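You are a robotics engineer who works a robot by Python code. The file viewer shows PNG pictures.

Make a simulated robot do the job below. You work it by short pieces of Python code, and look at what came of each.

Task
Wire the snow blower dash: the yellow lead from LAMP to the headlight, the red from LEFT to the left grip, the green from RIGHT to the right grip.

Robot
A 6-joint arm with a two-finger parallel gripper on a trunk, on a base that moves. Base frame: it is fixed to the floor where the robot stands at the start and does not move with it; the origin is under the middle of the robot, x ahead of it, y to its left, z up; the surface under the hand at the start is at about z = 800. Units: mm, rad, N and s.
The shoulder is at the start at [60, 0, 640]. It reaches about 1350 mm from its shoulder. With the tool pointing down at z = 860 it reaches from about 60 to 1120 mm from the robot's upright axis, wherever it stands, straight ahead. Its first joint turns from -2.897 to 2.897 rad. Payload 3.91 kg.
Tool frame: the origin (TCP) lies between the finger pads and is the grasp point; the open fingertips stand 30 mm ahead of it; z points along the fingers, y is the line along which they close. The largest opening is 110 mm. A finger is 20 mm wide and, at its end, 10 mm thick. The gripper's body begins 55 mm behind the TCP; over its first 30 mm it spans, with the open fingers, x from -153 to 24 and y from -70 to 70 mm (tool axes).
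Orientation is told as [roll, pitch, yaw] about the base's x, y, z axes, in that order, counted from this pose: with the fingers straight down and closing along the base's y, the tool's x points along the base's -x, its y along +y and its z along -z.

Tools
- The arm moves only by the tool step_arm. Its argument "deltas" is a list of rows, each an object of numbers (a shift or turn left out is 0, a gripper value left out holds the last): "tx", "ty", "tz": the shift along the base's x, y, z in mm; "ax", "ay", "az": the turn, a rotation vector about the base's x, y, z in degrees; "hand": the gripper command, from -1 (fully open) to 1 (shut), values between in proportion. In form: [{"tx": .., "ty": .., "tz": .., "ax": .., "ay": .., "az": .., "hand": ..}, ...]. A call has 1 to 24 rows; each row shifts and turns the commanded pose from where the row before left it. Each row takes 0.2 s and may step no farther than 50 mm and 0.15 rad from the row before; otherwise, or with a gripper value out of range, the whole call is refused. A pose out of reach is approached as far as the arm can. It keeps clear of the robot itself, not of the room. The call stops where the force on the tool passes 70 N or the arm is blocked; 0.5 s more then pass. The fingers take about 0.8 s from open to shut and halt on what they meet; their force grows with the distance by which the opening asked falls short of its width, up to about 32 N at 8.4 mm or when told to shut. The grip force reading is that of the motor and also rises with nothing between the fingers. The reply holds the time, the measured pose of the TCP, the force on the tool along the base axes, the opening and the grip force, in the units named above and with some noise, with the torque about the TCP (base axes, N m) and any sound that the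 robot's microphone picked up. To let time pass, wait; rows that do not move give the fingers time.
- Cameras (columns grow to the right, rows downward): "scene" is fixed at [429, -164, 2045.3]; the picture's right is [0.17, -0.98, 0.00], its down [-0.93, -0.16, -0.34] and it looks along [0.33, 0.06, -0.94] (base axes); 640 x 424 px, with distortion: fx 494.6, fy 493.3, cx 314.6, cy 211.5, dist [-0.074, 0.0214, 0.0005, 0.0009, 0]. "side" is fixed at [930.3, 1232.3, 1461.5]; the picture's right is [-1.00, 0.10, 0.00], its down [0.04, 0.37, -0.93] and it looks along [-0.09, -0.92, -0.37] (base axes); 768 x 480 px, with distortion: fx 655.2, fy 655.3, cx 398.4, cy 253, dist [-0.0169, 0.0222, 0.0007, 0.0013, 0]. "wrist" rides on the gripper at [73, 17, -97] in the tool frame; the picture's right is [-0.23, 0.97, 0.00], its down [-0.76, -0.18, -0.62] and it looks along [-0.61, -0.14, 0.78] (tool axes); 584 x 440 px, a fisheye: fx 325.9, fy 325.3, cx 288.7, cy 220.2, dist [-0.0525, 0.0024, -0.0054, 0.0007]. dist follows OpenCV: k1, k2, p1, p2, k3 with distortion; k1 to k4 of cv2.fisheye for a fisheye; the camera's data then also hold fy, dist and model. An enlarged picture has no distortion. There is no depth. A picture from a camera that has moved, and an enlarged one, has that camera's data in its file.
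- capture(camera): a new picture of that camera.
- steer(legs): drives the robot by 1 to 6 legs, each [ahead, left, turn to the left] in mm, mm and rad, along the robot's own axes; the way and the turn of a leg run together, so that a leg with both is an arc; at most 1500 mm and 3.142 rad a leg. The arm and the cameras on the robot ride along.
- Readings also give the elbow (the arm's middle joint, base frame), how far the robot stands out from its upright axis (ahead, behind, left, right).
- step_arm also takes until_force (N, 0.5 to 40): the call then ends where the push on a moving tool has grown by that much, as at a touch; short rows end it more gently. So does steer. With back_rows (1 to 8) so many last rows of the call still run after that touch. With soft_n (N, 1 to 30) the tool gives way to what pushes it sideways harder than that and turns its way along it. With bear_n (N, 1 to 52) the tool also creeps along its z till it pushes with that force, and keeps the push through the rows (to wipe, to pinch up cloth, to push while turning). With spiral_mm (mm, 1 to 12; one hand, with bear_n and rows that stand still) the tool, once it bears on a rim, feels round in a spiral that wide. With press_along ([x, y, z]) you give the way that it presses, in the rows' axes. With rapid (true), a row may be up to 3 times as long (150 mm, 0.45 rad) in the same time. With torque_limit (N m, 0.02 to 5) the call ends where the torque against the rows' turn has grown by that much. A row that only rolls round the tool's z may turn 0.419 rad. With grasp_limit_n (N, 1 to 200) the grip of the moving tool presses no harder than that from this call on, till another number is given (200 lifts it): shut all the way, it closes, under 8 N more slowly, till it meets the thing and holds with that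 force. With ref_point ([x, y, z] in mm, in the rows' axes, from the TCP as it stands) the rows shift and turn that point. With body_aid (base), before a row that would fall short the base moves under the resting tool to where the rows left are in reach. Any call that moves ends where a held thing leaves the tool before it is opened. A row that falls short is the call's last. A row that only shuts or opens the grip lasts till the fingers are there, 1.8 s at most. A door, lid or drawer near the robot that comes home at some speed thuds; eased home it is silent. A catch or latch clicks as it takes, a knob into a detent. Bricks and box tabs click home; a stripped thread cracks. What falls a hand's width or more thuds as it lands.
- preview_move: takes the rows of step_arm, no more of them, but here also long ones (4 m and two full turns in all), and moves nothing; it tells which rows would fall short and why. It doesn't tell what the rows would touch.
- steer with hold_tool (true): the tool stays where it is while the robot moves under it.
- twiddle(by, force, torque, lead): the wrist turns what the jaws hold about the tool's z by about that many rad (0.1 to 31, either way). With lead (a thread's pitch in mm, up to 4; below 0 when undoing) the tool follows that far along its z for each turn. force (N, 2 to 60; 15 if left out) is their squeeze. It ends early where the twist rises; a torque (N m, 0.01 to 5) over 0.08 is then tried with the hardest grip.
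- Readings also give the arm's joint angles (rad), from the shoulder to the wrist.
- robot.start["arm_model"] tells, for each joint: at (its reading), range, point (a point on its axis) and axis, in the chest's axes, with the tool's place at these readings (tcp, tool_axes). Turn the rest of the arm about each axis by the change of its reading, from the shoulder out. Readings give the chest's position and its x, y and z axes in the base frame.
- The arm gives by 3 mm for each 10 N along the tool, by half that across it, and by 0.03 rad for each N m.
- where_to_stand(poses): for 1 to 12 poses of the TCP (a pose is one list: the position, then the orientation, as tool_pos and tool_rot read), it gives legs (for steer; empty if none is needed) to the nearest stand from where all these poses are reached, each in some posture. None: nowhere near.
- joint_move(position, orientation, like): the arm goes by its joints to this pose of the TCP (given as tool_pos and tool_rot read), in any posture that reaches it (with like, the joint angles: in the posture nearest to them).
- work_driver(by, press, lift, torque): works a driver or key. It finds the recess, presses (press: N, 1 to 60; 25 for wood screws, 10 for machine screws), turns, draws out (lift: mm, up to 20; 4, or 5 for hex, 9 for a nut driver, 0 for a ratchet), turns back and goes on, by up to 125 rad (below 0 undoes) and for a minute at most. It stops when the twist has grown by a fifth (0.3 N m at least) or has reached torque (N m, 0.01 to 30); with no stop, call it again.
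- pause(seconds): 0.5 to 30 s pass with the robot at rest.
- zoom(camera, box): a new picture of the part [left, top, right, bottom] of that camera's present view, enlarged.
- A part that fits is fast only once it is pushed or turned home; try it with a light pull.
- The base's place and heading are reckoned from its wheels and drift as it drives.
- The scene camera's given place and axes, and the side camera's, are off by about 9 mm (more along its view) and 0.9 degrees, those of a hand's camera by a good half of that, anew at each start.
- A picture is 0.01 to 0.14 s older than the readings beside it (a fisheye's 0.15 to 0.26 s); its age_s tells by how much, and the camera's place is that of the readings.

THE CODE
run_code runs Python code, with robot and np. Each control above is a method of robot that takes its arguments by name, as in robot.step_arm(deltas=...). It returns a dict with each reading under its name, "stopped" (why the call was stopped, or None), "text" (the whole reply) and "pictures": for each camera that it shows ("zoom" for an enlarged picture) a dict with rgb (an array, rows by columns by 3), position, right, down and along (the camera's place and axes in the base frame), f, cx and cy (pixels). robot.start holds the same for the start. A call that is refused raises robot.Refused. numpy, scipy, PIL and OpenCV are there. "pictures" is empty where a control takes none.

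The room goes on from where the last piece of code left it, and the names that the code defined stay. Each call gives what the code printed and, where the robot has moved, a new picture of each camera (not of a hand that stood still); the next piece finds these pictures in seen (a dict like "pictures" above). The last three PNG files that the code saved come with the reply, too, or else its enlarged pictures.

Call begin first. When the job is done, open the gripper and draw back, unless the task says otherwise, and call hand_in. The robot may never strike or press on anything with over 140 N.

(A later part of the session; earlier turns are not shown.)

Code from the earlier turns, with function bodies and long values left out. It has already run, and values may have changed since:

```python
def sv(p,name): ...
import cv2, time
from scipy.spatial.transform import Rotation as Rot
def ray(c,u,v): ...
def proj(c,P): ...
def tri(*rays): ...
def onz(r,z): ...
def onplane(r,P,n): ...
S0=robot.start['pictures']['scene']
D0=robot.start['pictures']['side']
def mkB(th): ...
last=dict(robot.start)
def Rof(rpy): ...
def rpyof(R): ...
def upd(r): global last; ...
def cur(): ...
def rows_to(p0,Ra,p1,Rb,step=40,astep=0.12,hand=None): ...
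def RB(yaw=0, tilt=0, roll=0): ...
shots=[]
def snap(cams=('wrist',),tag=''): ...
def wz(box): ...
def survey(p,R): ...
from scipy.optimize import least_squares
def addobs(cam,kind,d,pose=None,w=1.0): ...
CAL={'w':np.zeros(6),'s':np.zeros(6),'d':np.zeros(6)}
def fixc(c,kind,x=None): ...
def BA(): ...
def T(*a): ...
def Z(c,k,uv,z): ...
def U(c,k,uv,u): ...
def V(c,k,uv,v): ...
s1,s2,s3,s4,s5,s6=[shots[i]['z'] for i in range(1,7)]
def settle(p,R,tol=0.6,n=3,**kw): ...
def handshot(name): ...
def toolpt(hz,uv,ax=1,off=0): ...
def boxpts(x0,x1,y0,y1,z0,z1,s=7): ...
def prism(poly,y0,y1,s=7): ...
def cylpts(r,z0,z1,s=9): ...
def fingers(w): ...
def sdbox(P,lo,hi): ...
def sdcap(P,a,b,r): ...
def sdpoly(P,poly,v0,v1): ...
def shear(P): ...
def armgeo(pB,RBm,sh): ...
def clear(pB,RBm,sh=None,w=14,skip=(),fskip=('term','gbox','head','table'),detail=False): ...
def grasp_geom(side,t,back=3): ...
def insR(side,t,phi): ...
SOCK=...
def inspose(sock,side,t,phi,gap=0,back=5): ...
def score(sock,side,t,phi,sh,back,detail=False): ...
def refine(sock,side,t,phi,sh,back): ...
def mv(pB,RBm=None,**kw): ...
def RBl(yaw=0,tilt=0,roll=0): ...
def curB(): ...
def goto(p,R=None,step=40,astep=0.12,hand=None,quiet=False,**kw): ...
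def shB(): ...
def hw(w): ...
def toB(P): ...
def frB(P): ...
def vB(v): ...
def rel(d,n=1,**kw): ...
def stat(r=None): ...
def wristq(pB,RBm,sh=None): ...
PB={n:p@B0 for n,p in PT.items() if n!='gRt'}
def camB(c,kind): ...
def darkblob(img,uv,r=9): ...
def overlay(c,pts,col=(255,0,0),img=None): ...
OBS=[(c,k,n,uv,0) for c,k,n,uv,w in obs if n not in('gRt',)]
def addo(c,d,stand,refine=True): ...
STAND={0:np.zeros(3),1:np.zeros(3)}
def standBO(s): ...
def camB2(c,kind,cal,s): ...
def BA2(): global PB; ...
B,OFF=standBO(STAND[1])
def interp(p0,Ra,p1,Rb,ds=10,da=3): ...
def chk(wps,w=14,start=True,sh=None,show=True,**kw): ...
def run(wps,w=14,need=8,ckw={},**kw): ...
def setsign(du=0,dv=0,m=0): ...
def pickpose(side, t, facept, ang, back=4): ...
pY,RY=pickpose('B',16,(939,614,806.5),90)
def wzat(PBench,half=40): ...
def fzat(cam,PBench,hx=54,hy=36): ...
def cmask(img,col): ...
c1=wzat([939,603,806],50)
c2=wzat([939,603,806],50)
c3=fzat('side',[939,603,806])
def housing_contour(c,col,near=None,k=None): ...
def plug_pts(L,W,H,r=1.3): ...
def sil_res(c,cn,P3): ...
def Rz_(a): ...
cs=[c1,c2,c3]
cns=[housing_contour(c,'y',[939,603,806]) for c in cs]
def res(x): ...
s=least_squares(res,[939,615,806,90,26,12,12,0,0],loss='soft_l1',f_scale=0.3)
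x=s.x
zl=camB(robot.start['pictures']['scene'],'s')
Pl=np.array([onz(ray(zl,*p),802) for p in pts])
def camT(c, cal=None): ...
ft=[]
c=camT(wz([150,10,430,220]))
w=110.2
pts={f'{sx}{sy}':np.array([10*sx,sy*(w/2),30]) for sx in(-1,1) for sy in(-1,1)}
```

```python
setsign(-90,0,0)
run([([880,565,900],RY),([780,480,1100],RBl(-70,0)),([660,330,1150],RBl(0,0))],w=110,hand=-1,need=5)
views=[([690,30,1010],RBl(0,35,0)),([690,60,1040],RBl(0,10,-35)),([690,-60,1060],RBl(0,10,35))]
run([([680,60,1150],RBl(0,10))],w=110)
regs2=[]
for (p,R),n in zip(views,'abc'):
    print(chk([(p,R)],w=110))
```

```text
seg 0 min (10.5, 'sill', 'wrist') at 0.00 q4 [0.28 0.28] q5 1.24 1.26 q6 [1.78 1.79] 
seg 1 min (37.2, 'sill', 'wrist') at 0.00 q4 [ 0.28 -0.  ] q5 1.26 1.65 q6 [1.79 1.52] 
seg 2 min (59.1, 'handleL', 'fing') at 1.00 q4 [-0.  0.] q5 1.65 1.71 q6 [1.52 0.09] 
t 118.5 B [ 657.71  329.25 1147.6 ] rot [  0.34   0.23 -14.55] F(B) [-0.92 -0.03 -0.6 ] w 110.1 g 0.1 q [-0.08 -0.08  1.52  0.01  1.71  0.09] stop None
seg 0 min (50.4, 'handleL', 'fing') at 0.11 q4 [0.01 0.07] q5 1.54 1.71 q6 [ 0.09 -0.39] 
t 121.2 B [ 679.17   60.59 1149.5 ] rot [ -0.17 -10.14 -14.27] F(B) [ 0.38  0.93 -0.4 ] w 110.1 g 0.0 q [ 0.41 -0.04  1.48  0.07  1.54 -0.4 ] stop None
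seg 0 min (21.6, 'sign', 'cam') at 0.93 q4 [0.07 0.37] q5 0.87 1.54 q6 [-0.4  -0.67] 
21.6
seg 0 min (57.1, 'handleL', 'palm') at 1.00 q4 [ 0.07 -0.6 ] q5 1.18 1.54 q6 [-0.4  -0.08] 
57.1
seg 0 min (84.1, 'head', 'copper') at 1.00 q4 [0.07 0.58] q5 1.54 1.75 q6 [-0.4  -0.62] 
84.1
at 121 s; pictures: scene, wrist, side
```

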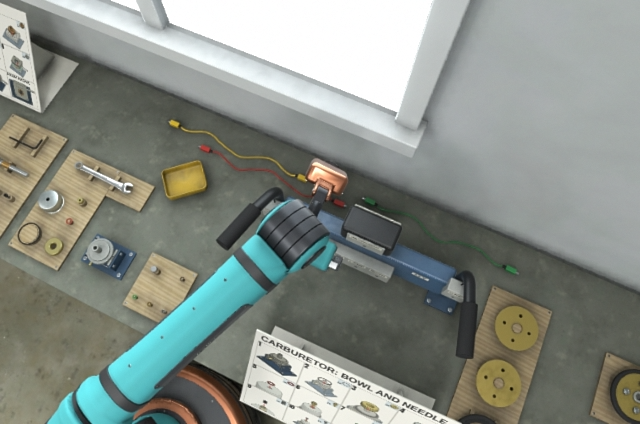

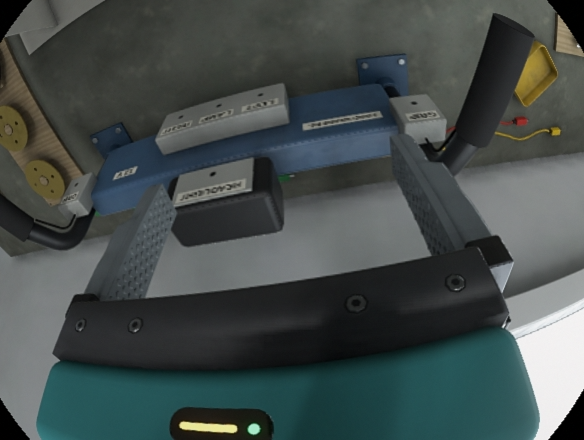

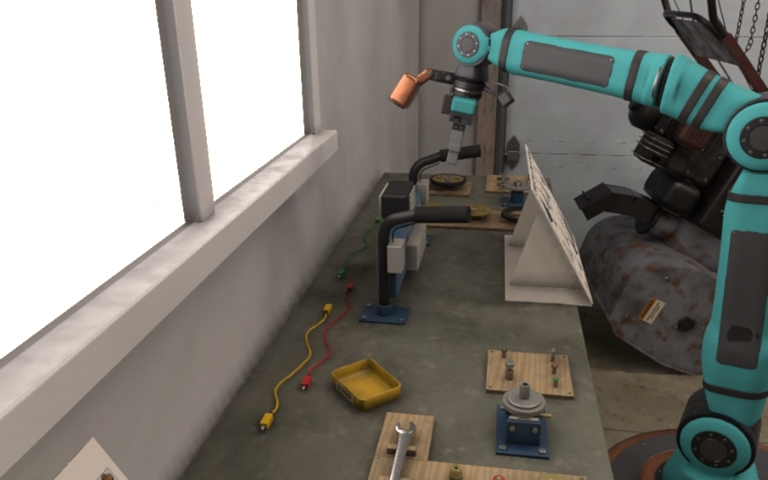

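```python
def sockshots(names,half=30,stand=1,add=True):
    upd(robot.pause(seconds=0.6)); out=[]
    c=camB(robot.capture(camera='wrist')['pictures']['wrist'],'w')
    for n in names:
        uv=proj(c,SOCK[n])
        if not(half<uv[0]<584-half and half<uv[1]<440-half): continue
        z=wz([int(uv[0])-half,int(uv[1])-half,int(uv[0])+half,int(uv[1])+half]); cb=camB(z,'w'); u0=proj(cb,SOCK[n])
        small=cv2.resize(z['rgb'],None,fx=0.25,fy=0.25,interpolation=cv2.INTER_AREA)
        b=darkblob(small,(u0+0.5)/4-0.5,26)
        im=overlay(cb,{n:SOCK[n]})
        if b is not None:
            b=(b+0.5)*4-0.5; cv2.circle(im,(int(b[0]),int(b[1])),4,(0,255,0),1)
            out.append((z,n,b,im)); print(n,'err mm',(b-u0)*np.linalg.norm(SOCK[n]-cb['position'])/cb['f'])
    return out
def mosaic(ims,ncol=4,s=292):
    ims=[cv2.resize(i,(s,s),interpolation=cv2.INTER_AREA) for i in ims]
    while len(ims)%ncol: ims.append(np.zeros_like(ims[0]))
    return np.vstack([np.hstack(ims[i:i+ncol]) for i in range(0,len(ims),ncol)])
new=[]
for p,R in [([700,0,1015],RBl(0,28,0)),([690,40,1040],RBl(0,10,-35)),([690,-60,1060],RBl(0,10,35)),([690,-20,980],RBl(0,10,0))]:
    run([(p,R)],w=110,need=15)
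    new.append(sockshots(['LEFT','LAMP','RIGHT','HEAD']))
sv(mosaic([o[3] for g in new for o in g]),'a.png')
```

```text
seg 0 min (36.4, 'sign', 'cam') at 1.00 q4 [0.07 0.28] q5 1.0 1.54 q6 [-0.4  -0.63] 
t 122.4 B [ 700.08    0.11 1016.  ] rot [  0.17 -28.13 -14.84] F(B) [ 0.61 -0.77  0.1 ] w 110.1 g 0.0 q [ 0.54 -0.07  1.79  0.29  1.   -0.63] stop None
LEFT err mm [0.61 1.47]
LAMP err mm [0.59 1.47]
RIGHT err mm [0.9  1.49]
HEAD err mm [0.48 1.35]
seg 0 min (36.3, 'sign', 'cam') at 0.00 q4 [ 0.29 -0.59] q5 1.0 1.15 q6 [-0.63 -0.11] 
t 125.4 B [ 689.76   38.55 1038.9 ] rot [-35.7   -8.08  -8.88] F(B) [-0.17 -0.15  0.4 ] w 110.1 g 0.0 q [ 0.24 -0.09  1.8  -0.6   1.16 -0.11] stop None
LEFT err mm [-2.06 -0.65]
LAMP err mm [-1.79 -0.68]
RIGHT err mm [-1.78 -0.58]
HEAD err mm [-1.92 -0.8 ]
seg 0 min (67.9, 'sign', 'cam') at 0.00 q4 [-0.6   0.58] q5 1.15 1.75 q6 [-0.11 -0.62] 
t 129.4 B [ 692.84  -59.84 1060.7 ] rot [ 35.58  -7.96 -20.51] F(B) [0.28 0.9  0.5 ] w 110.1 g 0.0 q [ 0.72  0.17  1.47  0.58  1.75 -0.61] stop None
LEFT err mm [ 0.46 -0.48]
LAMP err mm [ 0.07 -0.02]
RIGHT err mm [-0.02  0.24]
HEAD err mm [0.49 0.54]
seg 0 min (26.7, 'head', 'copper') at 1.00 q4 [0.59 0.09] q5 1.24 1.76 q6 [-0.61 -0.54] 
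t 131.6 B [689.02 -17.75 979.8 ] rot [  0.11 -10.2  -14.27] F(B) [ 0.1   0.03 -0.3 ] w 110.1 g 0.0 q [ 0.52  0.02  1.73  0.09  1.25 -0.54] stop None
LEFT err mm [-0.73  0.56]
LAMP err mm [-0.87  0.63]
RIGHT err mm [-0.93  0.75]
at 132 s; pictures: scene, wrist, side, a.png
```

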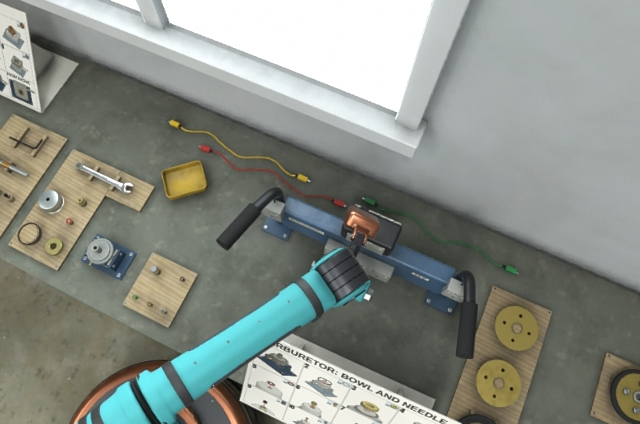

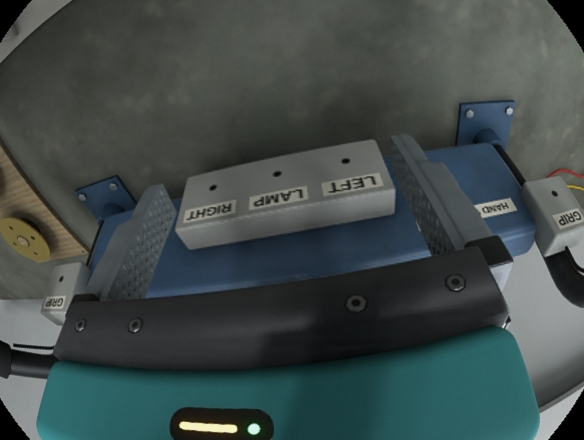

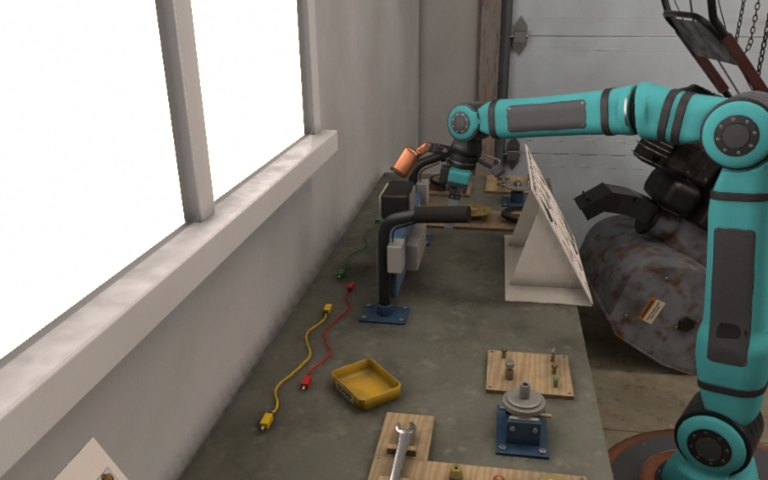

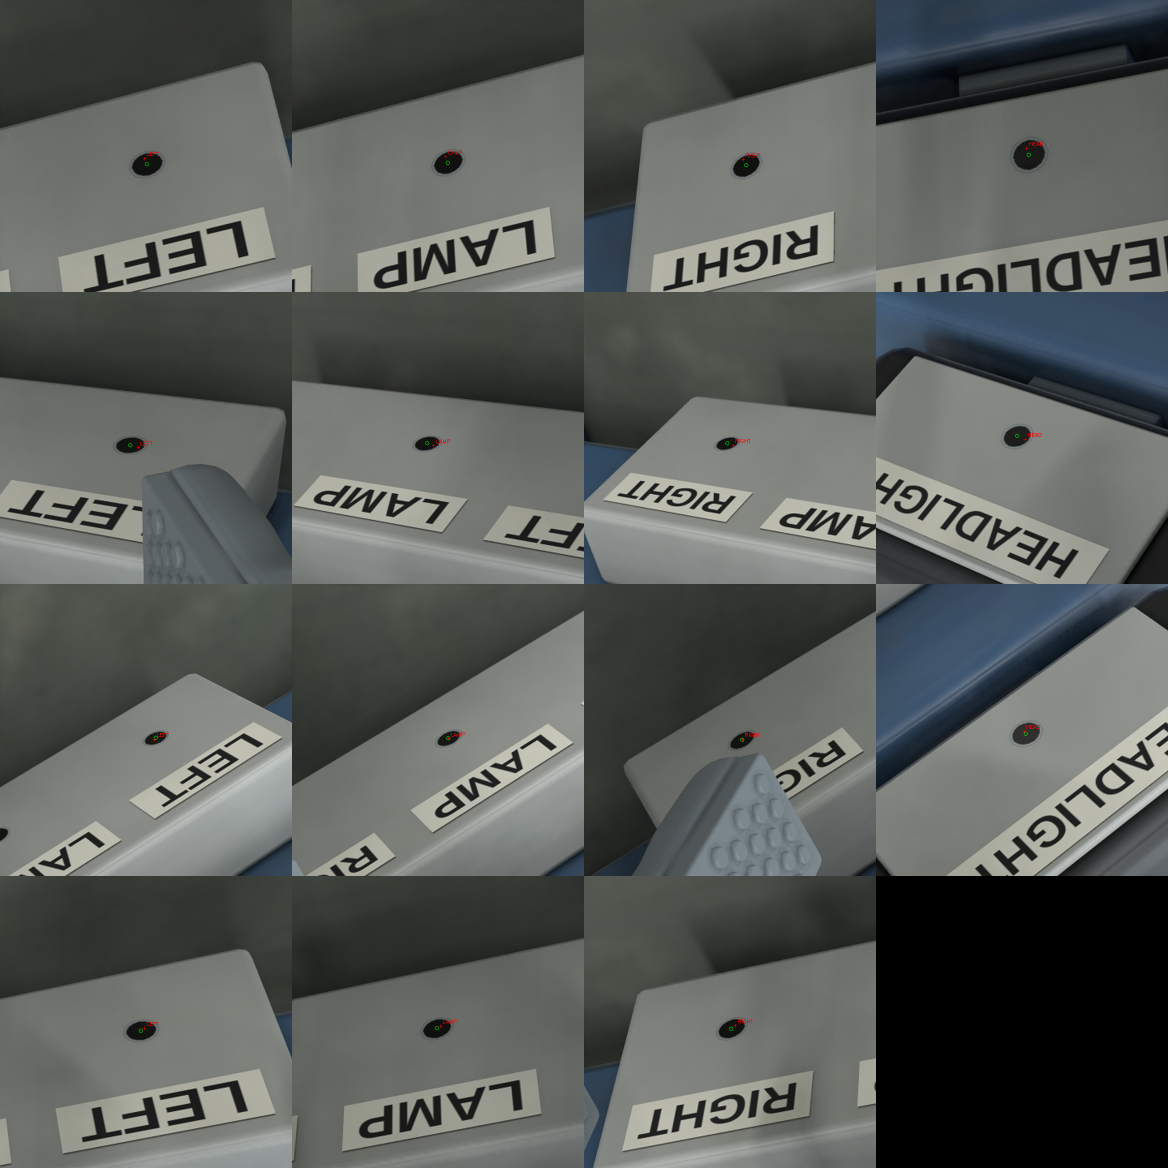

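```python
for g in new:
    for z,n,b,im in g: OBS.append((z,'w',n,b,1))
def rawT(z,pose):
    p,R=pose; o=dict(z); o['position']=(np.array(z['position'])-p)@R
    for k in('right','down','along'): o[k]=np.array(z[k])@R
    return o
fa=rawT(ft[0][0],ft[0][1]); fb=rawT(ft[1][0],ft[1][1]); w=ft[0][2]
fc=rawT(s2,(shots[2]['p'],shots[2]['R']))
print(fa['position'],fc['position'])
FO=[(fa,(10,-w/2-0.5,30),(311,177)),(fb,(10,w/2+0.5,30),(174,188)),(fc,(10,55.6,30),(458,370)),(fc,(10,-55.6,30),(78,451))]
def BA3(wf=1.0):
    global PB,B,OFF
    names=sorted({o[2] for o in OBS}); ns=len(STAND)-1
    cams=[]
    for o in OBS:
        if not any(o[0] is c for c,_,_ in cams): cams.append((o[0],o[1],o[4]))
    grp=[[o for o in OBS if o[0] is c] for c,_,_ in cams]
    def res(x):
        cal={'w':x[:6],'s':x[6:12],'d':x[12:18]}; st=np.r_[np.zeros(3),x[19:19+3*ns]].reshape(-1,3); P=dict(zip(names,x[19+3*ns:].reshape(-1,3)))
        r=[]
        for (c,k,s),g in zip(cams,grp):
            cb=camB2(c,k,cal[k],st[s]); Q=np.array([P[o[2]] for o in g])
            r+=list(((np.atleast_2d(proj(cb,Q))-[o[3] for o in g])*((Q-cb['position'])@cb['along'])[:,None]/cb['f']/0.6).ravel())
        for c,Q,uv in FO:
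            cb=fixc(c,'w',cal['w']); Q=np.array(Q)-[x[18],0,0]; r+=list((proj(cb,Q)-uv)*((Q-cb['position'])@cb['along'])/cb['f']/0.3*wf)
        r+=[(x[18]-0.7)/0.7]
        r+=list(x[:3]/3.5)+list(x[3:6]/0.35)+list(x[6:9]/7)+list(x[9:12]/0.6)+list(x[12:15]/7)+list(x[15:18]/0.6)
        r+=list((P['LEFT']+P['RIGHT']-2*P['LAMP'])*5)+[(P['LEFT'][2]-P['RIGHT'][2])*5,(P['GL'][2]-P['GR'][2])*3,(P['HEAD'][1]-P['LAMP'][1])*2,(P['GL'][1]+P['GR'][1]-2*P['LAMP'][1])*2,(P['LEFT'][0]-P['RIGHT'][0]-(P['GL'][0]-P['GR'][0])*.24)*5]
        r+=[(P[a][2]-P['bLi'][2])*2 for a in('bLo','bRi','bRo')]
        return np.array(r)
    x0=np.r_[CAL['w'],CAL['s'],CAL['d'],0.7,np.ravel([STAND[i] for i in range(1,ns+1)]),np.ravel([PB[n] for n in names])]
    x=least_squares(res,x0,loss='soft_l1').x
    CAL.update(w=x[:6],s=x[6:12],d=x[12:18])
    for i in range(ns): STAND[i+1]=x[19+3*i:22+3*i]
    PB=dict(zip(names,x[19+3*ns:].reshape(-1,3)))
    r=res(x); print('rms mm',0.6*np.sqrt((r[:2*len(OBS)]**2).mean()),CAL,STAND,x[18],'finger res',r[2*len(OBS):2*len(OBS)+8]*0.3/wf)
    print('last',(r[2*len(OBS)-30:2*len(OBS)]*0.6).reshape(-1,2).T)
    B,OFF=standBO(STAND[ns])
    for n in SOCK: SOCK[n]=PB[n].copy()
BA3(0.01); print(fixc(fa,'w')['position'],SOCK)
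BA3(); print(fixc(fa,'w')['position'])
for n,p in PB.items(): print(n,p)
```

```text
[ 72.23  18.07 -97.71] [ 73.23  17.22 -96.25]
rms mm 0.6466310933101204 {'w': array([ 6.9 ,  0.91, -4.13, -0.11,  0.22,  0.05]), 's': array([ 5.98, -4.76, 11.04,  0.12,  0.28, -0.34]), 'd': array([-4.95, 10.8 , -7.47, -0.06,  0.17,  0.74])} {0: array([0., 0., 0.]), 1: array([4.59, 6.57, 0.19])} 0.7024710534912435 finger res [-1.68 -1.78 -2.04 -1.77 -1.08  0.18 -1.26 -0.03]
last [[-0.82 -0.8  -1.   -0.73  0.35  0.18  0.2   0.44  0.33  0.64  0.69  0.26  0.36  0.43  0.42]
 [-0.4  -0.37 -0.32 -0.44  0.85  0.9   0.81  1.04  0.32 -0.01 -0.17 -0.49 -0.17 -0.2  -0.28]]
[  72.48   25.22 -101.5 ] {'LAMP': array([762.67, -31.01, 869.16]), 'LEFT': array([762.74,  23.97, 869.16]), 'RIGHT': array([762.57, -85.96, 869.15]), 'HEAD': array([786.12, -31.19, 978.84]), 'GL': array([775.88, 197.18, 930.85]), 'GR': array([ 775.07, -259.08,  930.77])}
rms mm 0.6594861745597127 {'w': array([ 5.39,  0.91, -4.12, -0.11,  0.36,  0.1 ]), 's': array([ 8.21, -3.64, 10.71,  0.17,  0.18, -0.35]), 'd': array([-4.79,  9.89, -6.95, -0.1 ,  0.16,  0.72])} {0: array([0., 0., 0.]), 1: array([4.39, 6.39, 0.18])} 1.417885995061137 finger res [-0.33 -1.13 -0.8  -1.12  0.03  0.85  0.12  0.63]
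last [[-0.56 -0.56 -0.84 -0.45  0.53  0.38  0.36  0.71  0.46  0.78  0.79  0.6   0.65  0.74  0.68]
 [-0.41 -0.39 -0.33 -0.34  0.61  0.68  0.61  0.77  0.41  0.12  0.03 -0.24 -0.22 -0.23 -0.26]]
[  72.82   23.75 -101.49]
GL [775.88 196.94 930.6 ]
GR [ 775.27 -259.36  930.49]
HEAD [786.   -31.57 978.87]
LAMP [762.57 -31.26 869.2 ]
LEFT [762.63  23.68 869.2 ]
RIGHT [762.49 -86.18 869.19]
bLi [776.33 169.55 806.83]
bLo [776.25 225.18 807.14]
bRi [ 775.72 -230.67  806.66]
bRo [ 775.54 -286.55  806.77]
gLt [959.32  29.38 806.01]
rRt [919.95  55.48 803.72]
sL [649.85  90.52 801.15]
sR [ 656.82 -328.35  801.2 ]
supL [639.99   5.33 802.08]
supR [ 644.26 -247.15  800.29]
yRt [939.9  174.18 809.42]
at 132 s; pictures: none, as the robot has not moved
```

```python
A=[];AX=[]
for s in shots:
    c=rawT(s['wrist'],(s['p'],s['R'])); A.append(c['position']); AX.append(np.stack([c['right'],c['down'],c['along']],1))
print(np.array(A)); Rm=Rot.from_matrix(AX).mean()
print(np.degrees((Rm.inv()*Rot.from_matrix(AX)).as_rotvec()))
np.set_printoptions(precision=4); print(Rm.as_matrix().T); np.set_printoptions(precision=2)
for i in range(4):
    r=robot.capture(camera='wrist'); print(r['pictures']['wrist']['position'], r.get('tool_pos'), r.get('tool_rot'))
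    r=upd(robot.pause(seconds=0.5)); print('   ',r['tool_pos'],r['tool_rot'])
```

```text
[[ 73.3   17.75 -97.19]
 [ 72.95  15.74 -96.31]
 [ 73.23  17.22 -96.25]
 [ 73.11  17.33 -97.08]
 [ 71.6   17.1  -97.83]
 [ 72.91  16.17 -98.64]
 [ 72.69  15.6  -96.24]
 [ 74.45  16.39 -94.74]
 [ 72.44  16.78 -96.24]
 [ 72.24  15.49 -97.34]]
[[-0.08 -0.01 -0.09]
 [ 0.06  0.04  0.04]
 [ 0.02  0.07 -0.06]
 [-0.06 -0.09  0.  ]
 [ 0.01  0.04 -0.03]
 [ 0.05  0.05 -0.05]
 [-0.05 -0.03  0.09]
 [ 0.1   0.08  0.08]
 [-0.06  0.04  0.  ]
 [ 0.01 -0.2   0.01]]
[[-0.2272  0.9739  0.0004]
 [-0.7617 -0.1774 -0.6231]
 [-0.6068 -0.1418  0.7821]]
[ 584.7 -148.5 1062.9] None None
    [666.5, -185.7, 979.8] [0.002, -0.178, -0.251]
[ 584.7 -148.5 1062.9] None None
    [666.5, -185.7, 979.8] [0.002, -0.178, -0.251]
[ 584.7 -148.5 1062.9] None None
    [666.5, -185.7, 979.8] [0.004, -0.178, -0.251]
[ 584.7 -148.5 1062.9] None None
    [666.6, -185.7, 979.8] [0.002, -0.178, -0.251]
at 134 s; pictures: scene, wrist, side
```

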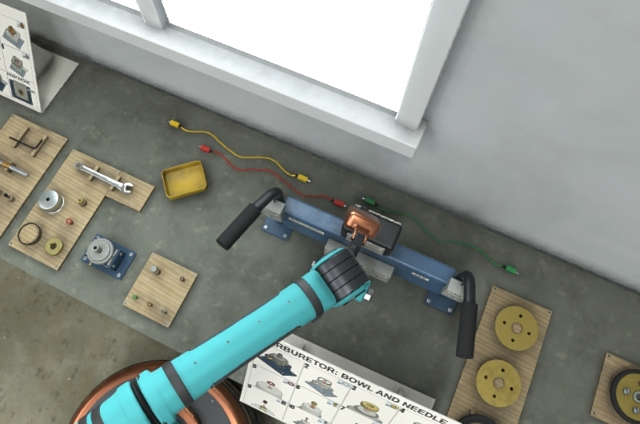

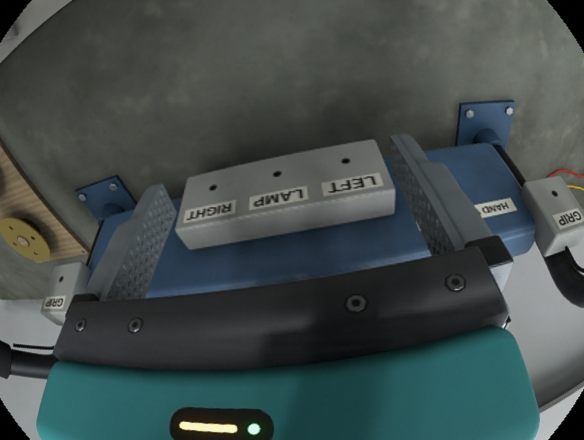

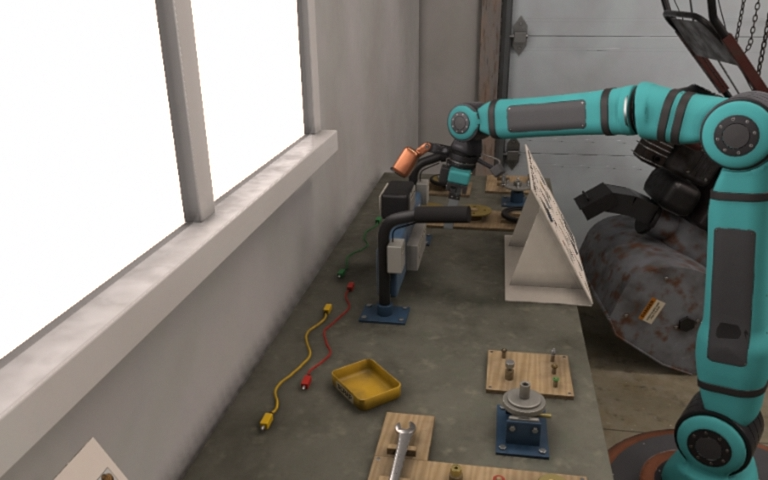

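```python
import io,contextlib
CAMT=np.array([73,17,-97.]); CAMR=Rm.as_matrix()
def toolfromcam(c):
    A=np.stack([c['right'],c['down'],c['along']],1); R=A@CAMR.T; R=Rot.from_matrix(R).as_matrix()
    return toB(np.array(c['position'])-R@CAMT),B.T@R
for d in [(0,0,0),(0,0,0),(0,1,0),(0,1,0),(0,-2,0),(0,0,0),(2,0,0),(-2,0,0)]:
    rel(d,1)
    with contextlib.redirect_stdout(io.StringIO()) as f: o=sockshots(['LAMP'])
    print(d,'read',curB()[0],'fromcam',toolfromcam(o[0][0])[0],f.getvalue().strip())
```

```text
(0, 0, 0) read [689.23 -17.21 979.8 ] fromcam [689.54 -18.22 980.05] LAMP err mm [-0.71  0.2 ]
(0, 0, 0) read [689.33 -17.18 979.8 ] fromcam [689.54 -18.22 980.05] LAMP err mm [-0.71  0.2 ]
(0, 1, 0) read [689.57 -16.91 979.9 ] fromcam [689.18 -17.3  979.24] LAMP err mm [-0.12 -0.04]
(0, 1, 0) read [688.97 -15.41 978.5 ] fromcam [690.45 -17.28 978.33] LAMP err mm [-0.56  0.79]
(0, -2, 0) read [690.44 -19.48 977.8 ] fromcam [691.49 -18.66 979.33] LAMP err mm [0.59 2.05]
(0, 0, 0) read [690.44 -19.48 977.8 ] fromcam [691.5  -18.67 979.34] LAMP err mm [0.59 2.07]
(2, 0, 0) read [691.62 -18.86 979.1 ] fromcam [691.39 -19.18 977.44] LAMP err mm [-0.73  0.1 ]
(-2, 0, 0) read [688.61 -18.4  978.4 ] fromcam [689.59 -19.77 978.51] LAMP err mm [-0.64  0.97]
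at 143 s; pictures: scene, wrist, side, 243_zoom.png, 247_zoom.png, 251_zoom.png
```

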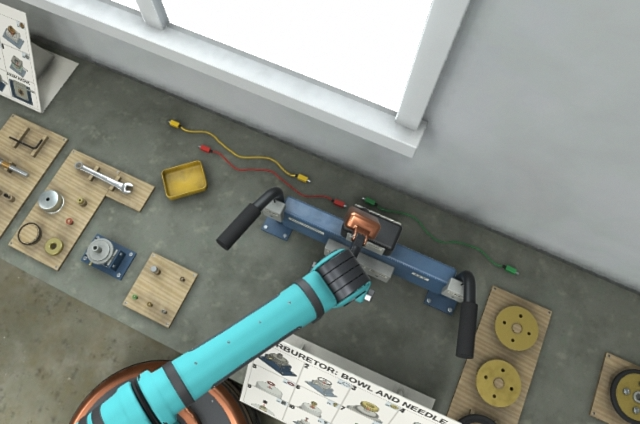

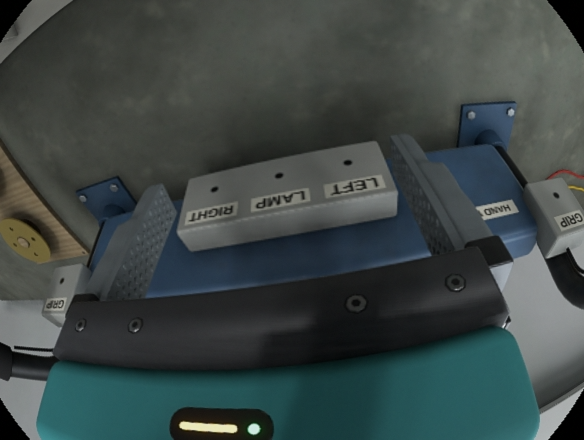

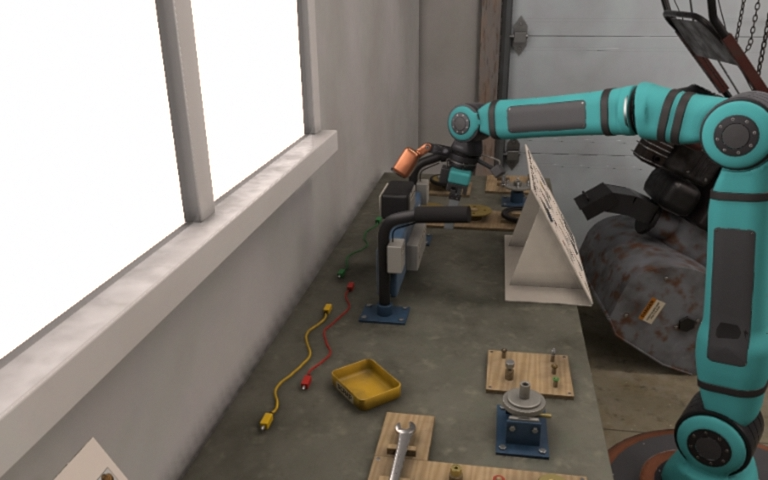

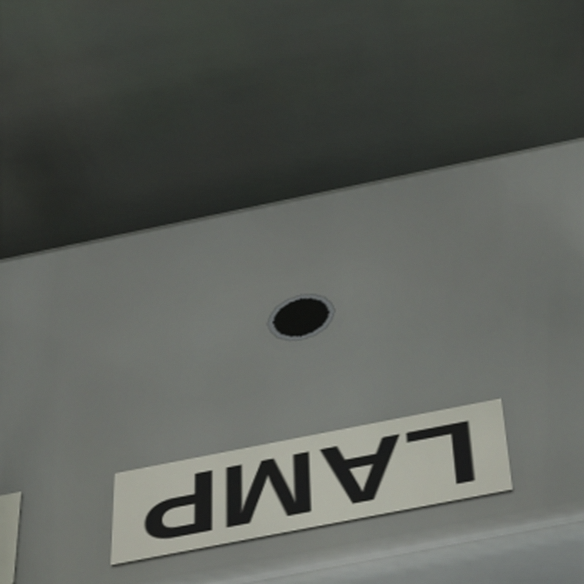

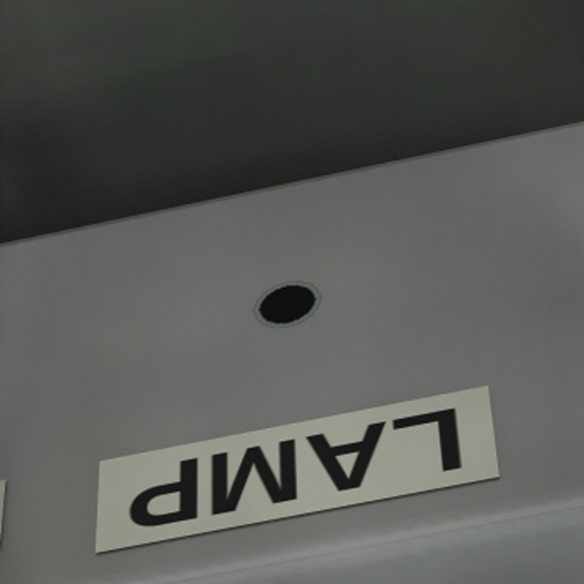

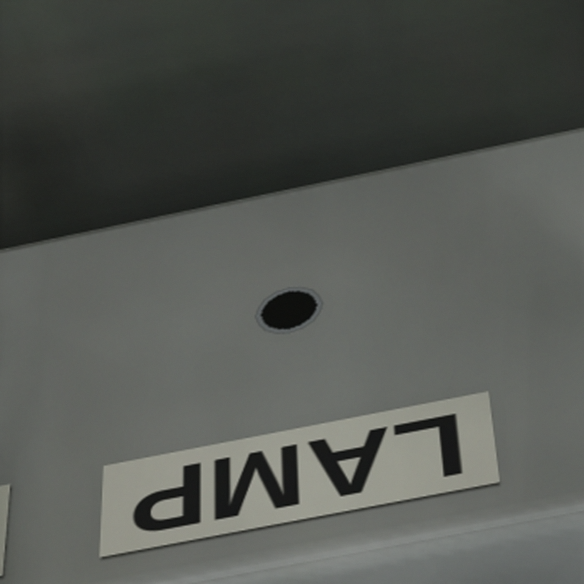

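```python
def nomT(z):
    o=dict(z); o['position']=CAMT.copy(); o['right'],o['down'],o['along']=CAMR.T; return o
FO=[(nomT(c),Q,uv) for c,Q,uv in FO]
BA3(); print(fixc(nomT(s2),'w')['position'],SOCK)
def camT(z): return fixc(nomT(z),'w')
pI,RI=inspose('LAMP','B',16,-29,18,4)
print(pI,RI,clear(pI,RI,shB(),detail=True),wristq(pI,RI))
wps=[([670,-20,1150],RBl(0,5)),([660,-20,1160],RBl(-90,0)),([670,-30,1160],RBl(-170,-8)),(pI+[-5,0,230],RI),(pI+[0,0,100],RI),(pI,RI)]
chk(wps,w=13,fskip=())
```

```text
rms mm 0.6519496575192166 {'w': array([ 6.07,  0.65, -3.96, -0.12,  0.3 ,  0.08]), 's': array([ 7.1 , -3.96, 11.13,  0.16,  0.23, -0.35]), 'd': array([-4.72, 10.65, -7.05, -0.08,  0.16,  0.73])} {0: array([0., 0., 0.]), 1: array([4.45, 6.48, 0.18])} 1.0920026664149174 finger res [ 0.17 -0.   -0.15 -0.03 -0.22  0.03 -0.05 -0.08]
last [[-0.68 -0.71 -0.99 -0.61  0.59  0.4   0.38  0.69  0.29  0.59  0.6   0.31  0.54  0.59  0.54]
 [-0.44 -0.42 -0.35 -0.39  0.73  0.79  0.69  0.91  0.4   0.11  0.01 -0.29 -0.16 -0.18 -0.23]]
[  73.53   23.35 -100.5 ] {'LAMP': array([762.6 , -31.14, 869.01]), 'LEFT': array([762.66,  23.82, 869.01]), 'RIGHT': array([762.52, -86.07, 869.01]), 'HEAD': array([786.03, -31.39, 978.65]), 'GL': array([775.86, 197.05, 930.5 ]), 'GR': array([ 775.17, -259.22,  930.41])}
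[722.72 -43.79 891.84] [[ 0.96  0.    0.28]
 [-0.13 -0.87  0.47]
 [ 0.24 -0.48 -0.84]] [(12.7, 'head', 'cam'), (15.1, 'dash', 'cam'), (20.9, 'sign', 'fore'), (32.3, 'term', 'palm')] [0.59 1.33 2.38]
seg 0 min (25.4, 'head', 'copper') at 0.00 q4 [0.09 0.04] q5 1.24 1.64 q6 [-0.54 -0.51] 
seg 1 min (138.6, 'sign', 'fing') at 0.74 q4 [0.04 0.  ] q5 1.64 1.74 q6 [-0.51  1.06] 
seg 2 min (132.0, 'sign', 'copper') at 1.00 q4 [0.   0.09] q5 1.63 1.74 q6 [1.06 2.43] 
seg 3 min (67.0, 'sign', 'copper') at 1.00 q4 [0.09 0.57] q5 1.63 1.69 q6 [2.43 2.6 ] 
seg 4 min (24.8, 'sign', 'copper') at 0.50 q4 [0.57 0.57] q5 1.48 1.69 q6 [2.6  2.48] 
seg 5 min (12.7, 'head', 'cam') at 0.70 q4 [0.57 0.59] q5 1.33 1.48 q6 [2.48 2.38]
at 143 s; pictures: none, as the robot has not moved
```

```python
run(wps[:5],w=30,hand=hw(13))
run(wps[5:],w=13,step=10,until_force=4)
upd(robot.pause(seconds=0.6)); stat()
sv(camB(robot.zoom(camera='side',box=[350,130,570,310])['pictures']['zoom'],'d'),'a.png')
sv(camB(robot.zoom(camera='scene',box=[290,200,450,380])['pictures']['zoom'],'s'),'b.png')
```

```text
seg 0 min (25.4, 'head', 'copper') at 0.00 q4 [0.09 0.04] q5 1.24 1.64 q6 [-0.54 -0.51] 
seg 1 min (131.5, 'sign', 'fing') at 0.81 q4 [0.04 0.  ] q5 1.64 1.74 q6 [-0.51  1.06] 
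seg 2 min (132.0, 'sign', 'fing') at 0.04 q4 [0.   0.09] q5 1.63 1.74 q6 [1.06 2.43] 
seg 3 min (67.0, 'sign', 'copper') at 1.00 q4 [0.09 0.57] q5 1.63 1.69 q6 [2.43 2.6 ] 
seg 4 min (24.8, 'sign', 'copper') at 0.50 q4 [0.57 0.57] q5 1.48 1.69 q6 [2.6  2.48] 
t 153.7 B [721.63 -42.36 992.2 ] rot [-30.02  13.87 157.91] F(B) [ 0.12 -0.07 -0.1 ] w 12.7 g 0.2 q [0.67 0.15 1.6  0.57 1.49 2.47] stop None
seg 0 min (12.3, 'head', 'cam') at 0.73 q4 [0.57 0.59] q5 1.33 1.49 q6 [2.47 2.38] 
t 158.2 B [723.72 -45.23 892.9 ] rot [-30.02  13.81 157.33] F(B) [ 0.05 -0.61 -0.2 ] w 12.7 g 0.0 q [0.67 0.18 1.74 0.59 1.34 2.38] stop None
t 158.8 B [724.2 -45.1 893.1] rot [-30.02  13.81 157.33] F(B) [-0.1   0.05  0.33] w 12.7 g 0.0 q [0.67 0.18 1.74 0.59 1.34 2.38] stop None
at 159 s; pictures: scene, wrist, side, a.png, b.png
```

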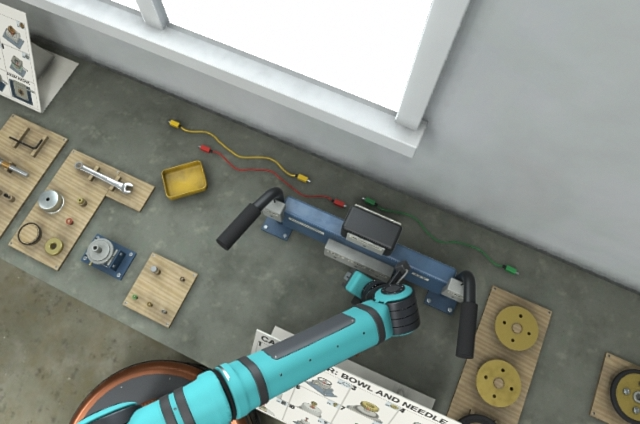

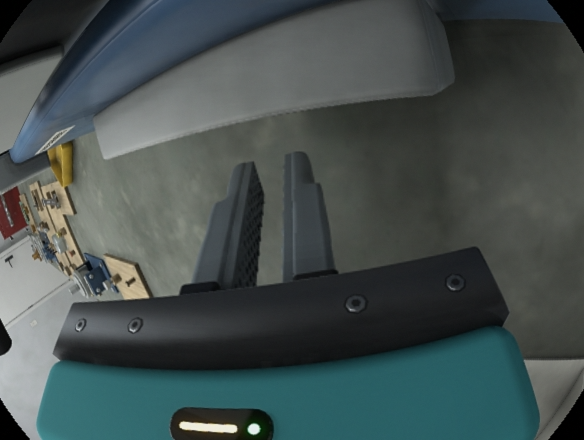

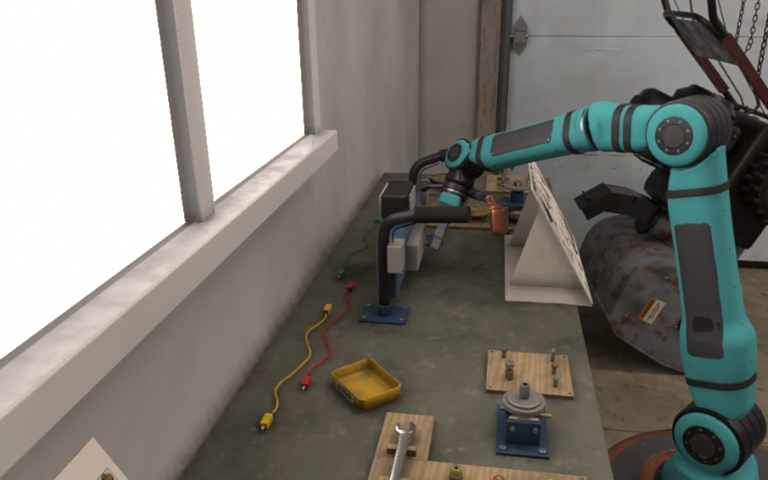

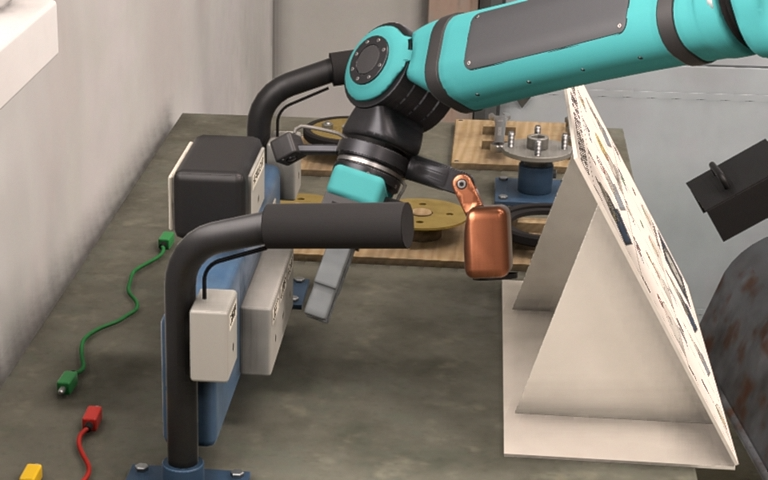

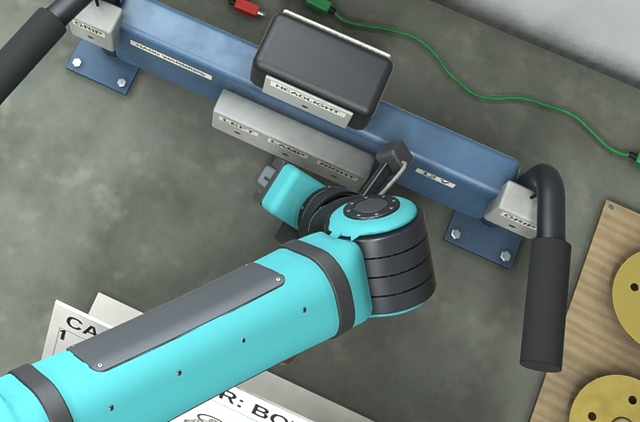

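```python
rel([17,0,0],6,until_force=3); upd(robot.pause(seconds=0.6)); stat()
sv(fzat('side',[760,-60,920]),'a.png'); sv(fzat('scene',[760,-60,920]),'b.png')
rel([-18,0,0],3)
run([(pI+[0,0,100],RI),(pI+[-5,0,230],RI),([670,-20,1160],RBl(-150,-8)),([660,200,1170],RBl(-90,0)),([780,480,1100],RBl(-90,0)),([880,565,900],RY)],w=34,step=25)
upd(robot.step_arm(deltas=[dict(hand=hw(34))]))
upd(robot.pause(seconds=0.6)); c1=wzat([939,603,806],50)
```

```text
t 161.1 B [741.5  -45.68 892.5 ] rot [-30.02  13.81 157.33] F(B) [-0.17  0.15  0.09] w 12.7 g 0.0 q [0.65 0.2  1.72 0.59 1.34 2.4 ] stop None
seg 0 min (13.4, 'head', 'cam') at 0.30 q4 [0.59 0.57] q5 1.34 1.48 q6 [2.38 2.48] 
seg 1 min (24.8, 'sign', 'copper') at 0.50 q4 [0.57 0.57] q5 1.48 1.69 q6 [2.48 2.6 ] 
seg 2 min (67.0, 'sign', 'copper') at 0.00 q4 [0.57 0.12] q5 1.66 1.71 q6 [2.6  2.09] 
seg 3 min (76.6, 'handleL', 'fing') at 1.00 q4 [0.12 0.  ] q5 1.66 1.75 q6 [2.09 1.42] 
seg 4 min (60.0, 'handleL', 'fing') at 0.22 q4 [0. 0.] q5 1.65 1.75 q6 [1.42 1.87] 
seg 5 min (37.2, 'sill', 'wrist') at 1.00 q4 [0.   0.28] q5 1.26 1.65 q6 [1.87 1.79] 
t 175.8 B [879.77 564.83 899.5 ] rot [   0.17   15.64 -104.34] F(B) [-0.66  0.96  0.3 ] w 12.7 g 0.1 q [-0.29  0.34  1.47  0.27  1.26  1.79] stop None
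at 177 s; pictures: scene, wrist, side, a.png, b.png
```

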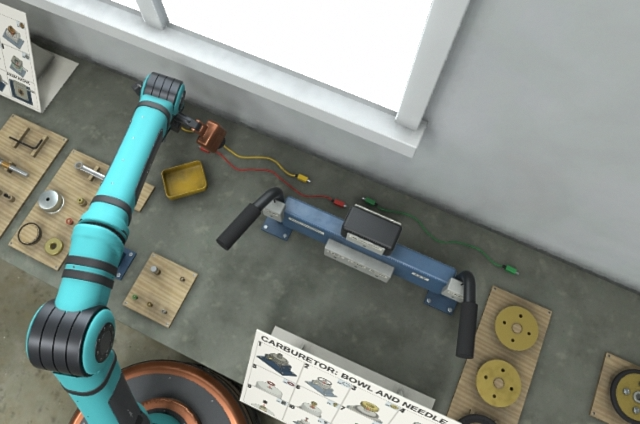

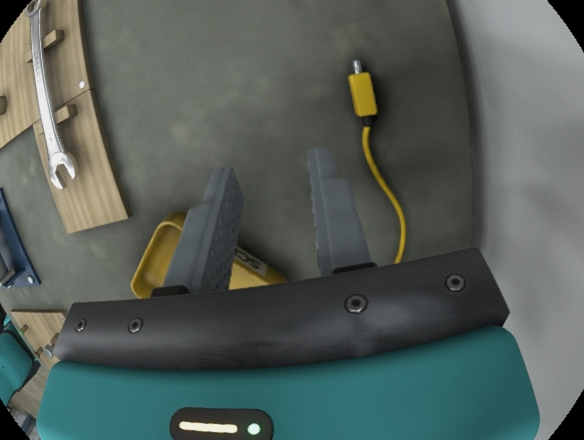

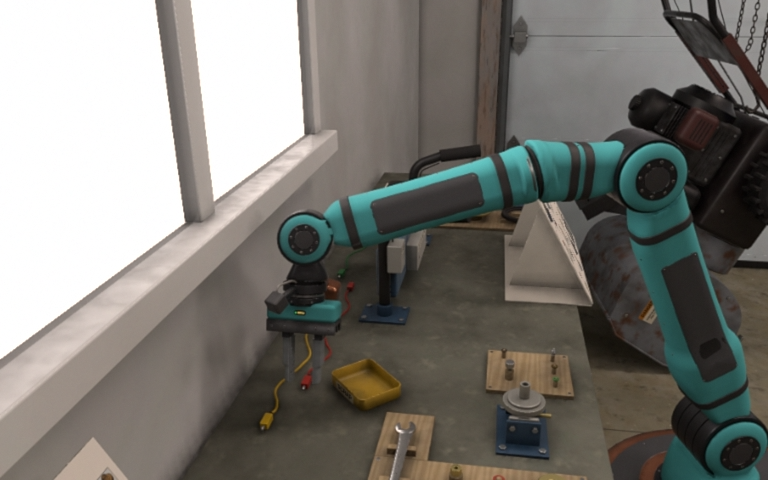

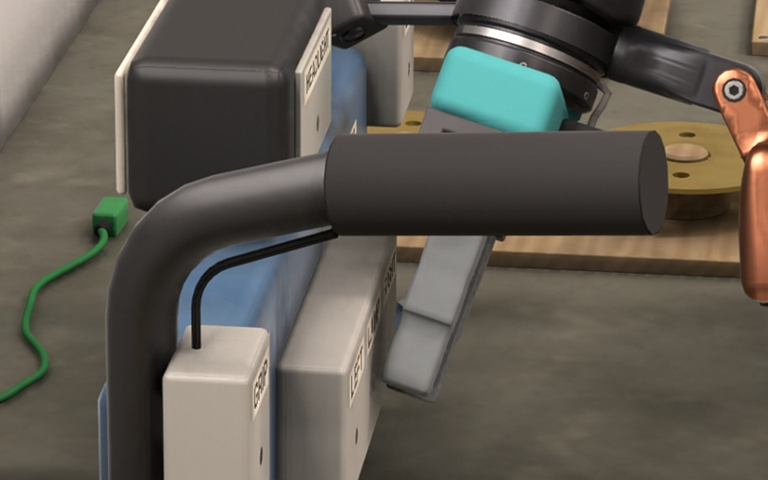

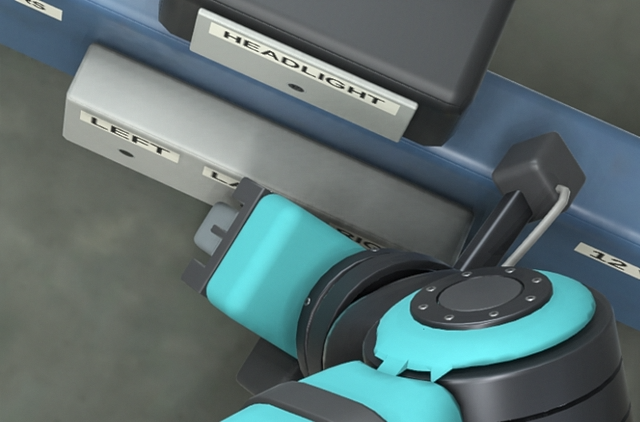

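```python
run([([920,575,866],RY)],w=34)
upd(robot.pause(seconds=0.6)); c2=wzat([939,603,806],50)
c3=fzat('side',[939,603,806])
cs=[c1,c2,c3]; cns=[housing_contour(c,'y',[939,603,806]) for c in cs]
def res(x):
    P3=plug_pts(*x[4:7])@Rz_(x[3]).T+x[:3]
    return np.r_[sil_res(c1,cns[0],P3),sil_res(c2,cns[1],P3),sil_res(c3,cns[2],P3+[x[7],x[8],0])]
s=least_squares(res,[939,615,806,90,26,12,12,0,0],loss='soft_l1',f_scale=0.3); print(s.x,np.sqrt((s.fun**2).mean()))
DIM=s.x[4:7].copy()
def drawplug(c,f,Rm,img=None,col=(0,255,255)):
    im=(c['rgb'] if img is None else img).copy(); P3=plug_pts(*DIM)@Rm.T+f
    cv2.polylines(im,[cv2.convexHull(proj(c,P3).astype(np.float32)).round().astype(np.int32)],True,col,1)
    pin=np.array([(x,2.6*np.cos(a),2.6*np.sin(a)) for x in(0,PINL-1.2) for a in np.linspace(0,6.3,16)]+[(PINL,1.5*np.cos(a),1.5*np.sin(a)) for a in np.linspace(0,6.3,16)])@Rm.T+f
    cv2.polylines(im,[cv2.convexHull(proj(c,pin).astype(np.float32)).round().astype(np.int32)],True,col,1)
    return im
PINL=10
def fitplug(cs,col,guess,ang,z=806.):
    near=np.array(guess,float)-Rz_(ang)[:,0]*14
    cns=[housing_contour(c,col,near) for c in cs]
    def res(x):
        P3=plug_pts(*DIM)@Rz_(x[2]).T+[x[0],x[1],z]
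        return np.concatenate([sil_res(c,cn,P3) for c,cn in zip(cs,cns)])
    s=least_squares(res,[guess[0],guess[1],ang],loss='soft_l1',f_scale=0.3); print('plug',s.x,'rms',np.sqrt((s.fun**2).mean()))
    return np.array([s.x[0],s.x[1],z]),s.x[2]
f,a=fitplug([c1,c2],'y',[939,614,806],90)
sv(np.hstack([drawplug(c1,f,Rz_(a)),drawplug(c2,f,Rz_(a))]),'a.png')
```

```text
seg 0 min (13.0, 'sill', 'wrist') at 1.00 q4 [0.27 0.28] q5 1.24 1.26 q6 [1.79 1.78] 
t 177.9 B [920.49 573.95 867.  ] rot [  -0.06   16.04 -104.56] F(B) [-0.49  0.7  -0.4 ] w 33.5 g 0.0 q [-0.28  0.42  1.41  0.28  1.24  1.78] stop None
[938.08 613.52 803.99  90.28  27.61  13.03  12.73   4.86  -1.81] 0.9319629637798852
plug [937.87 613.65  90.54] rms 0.4079303024993225
at 178 s; pictures: scene, wrist, side, a.png
```

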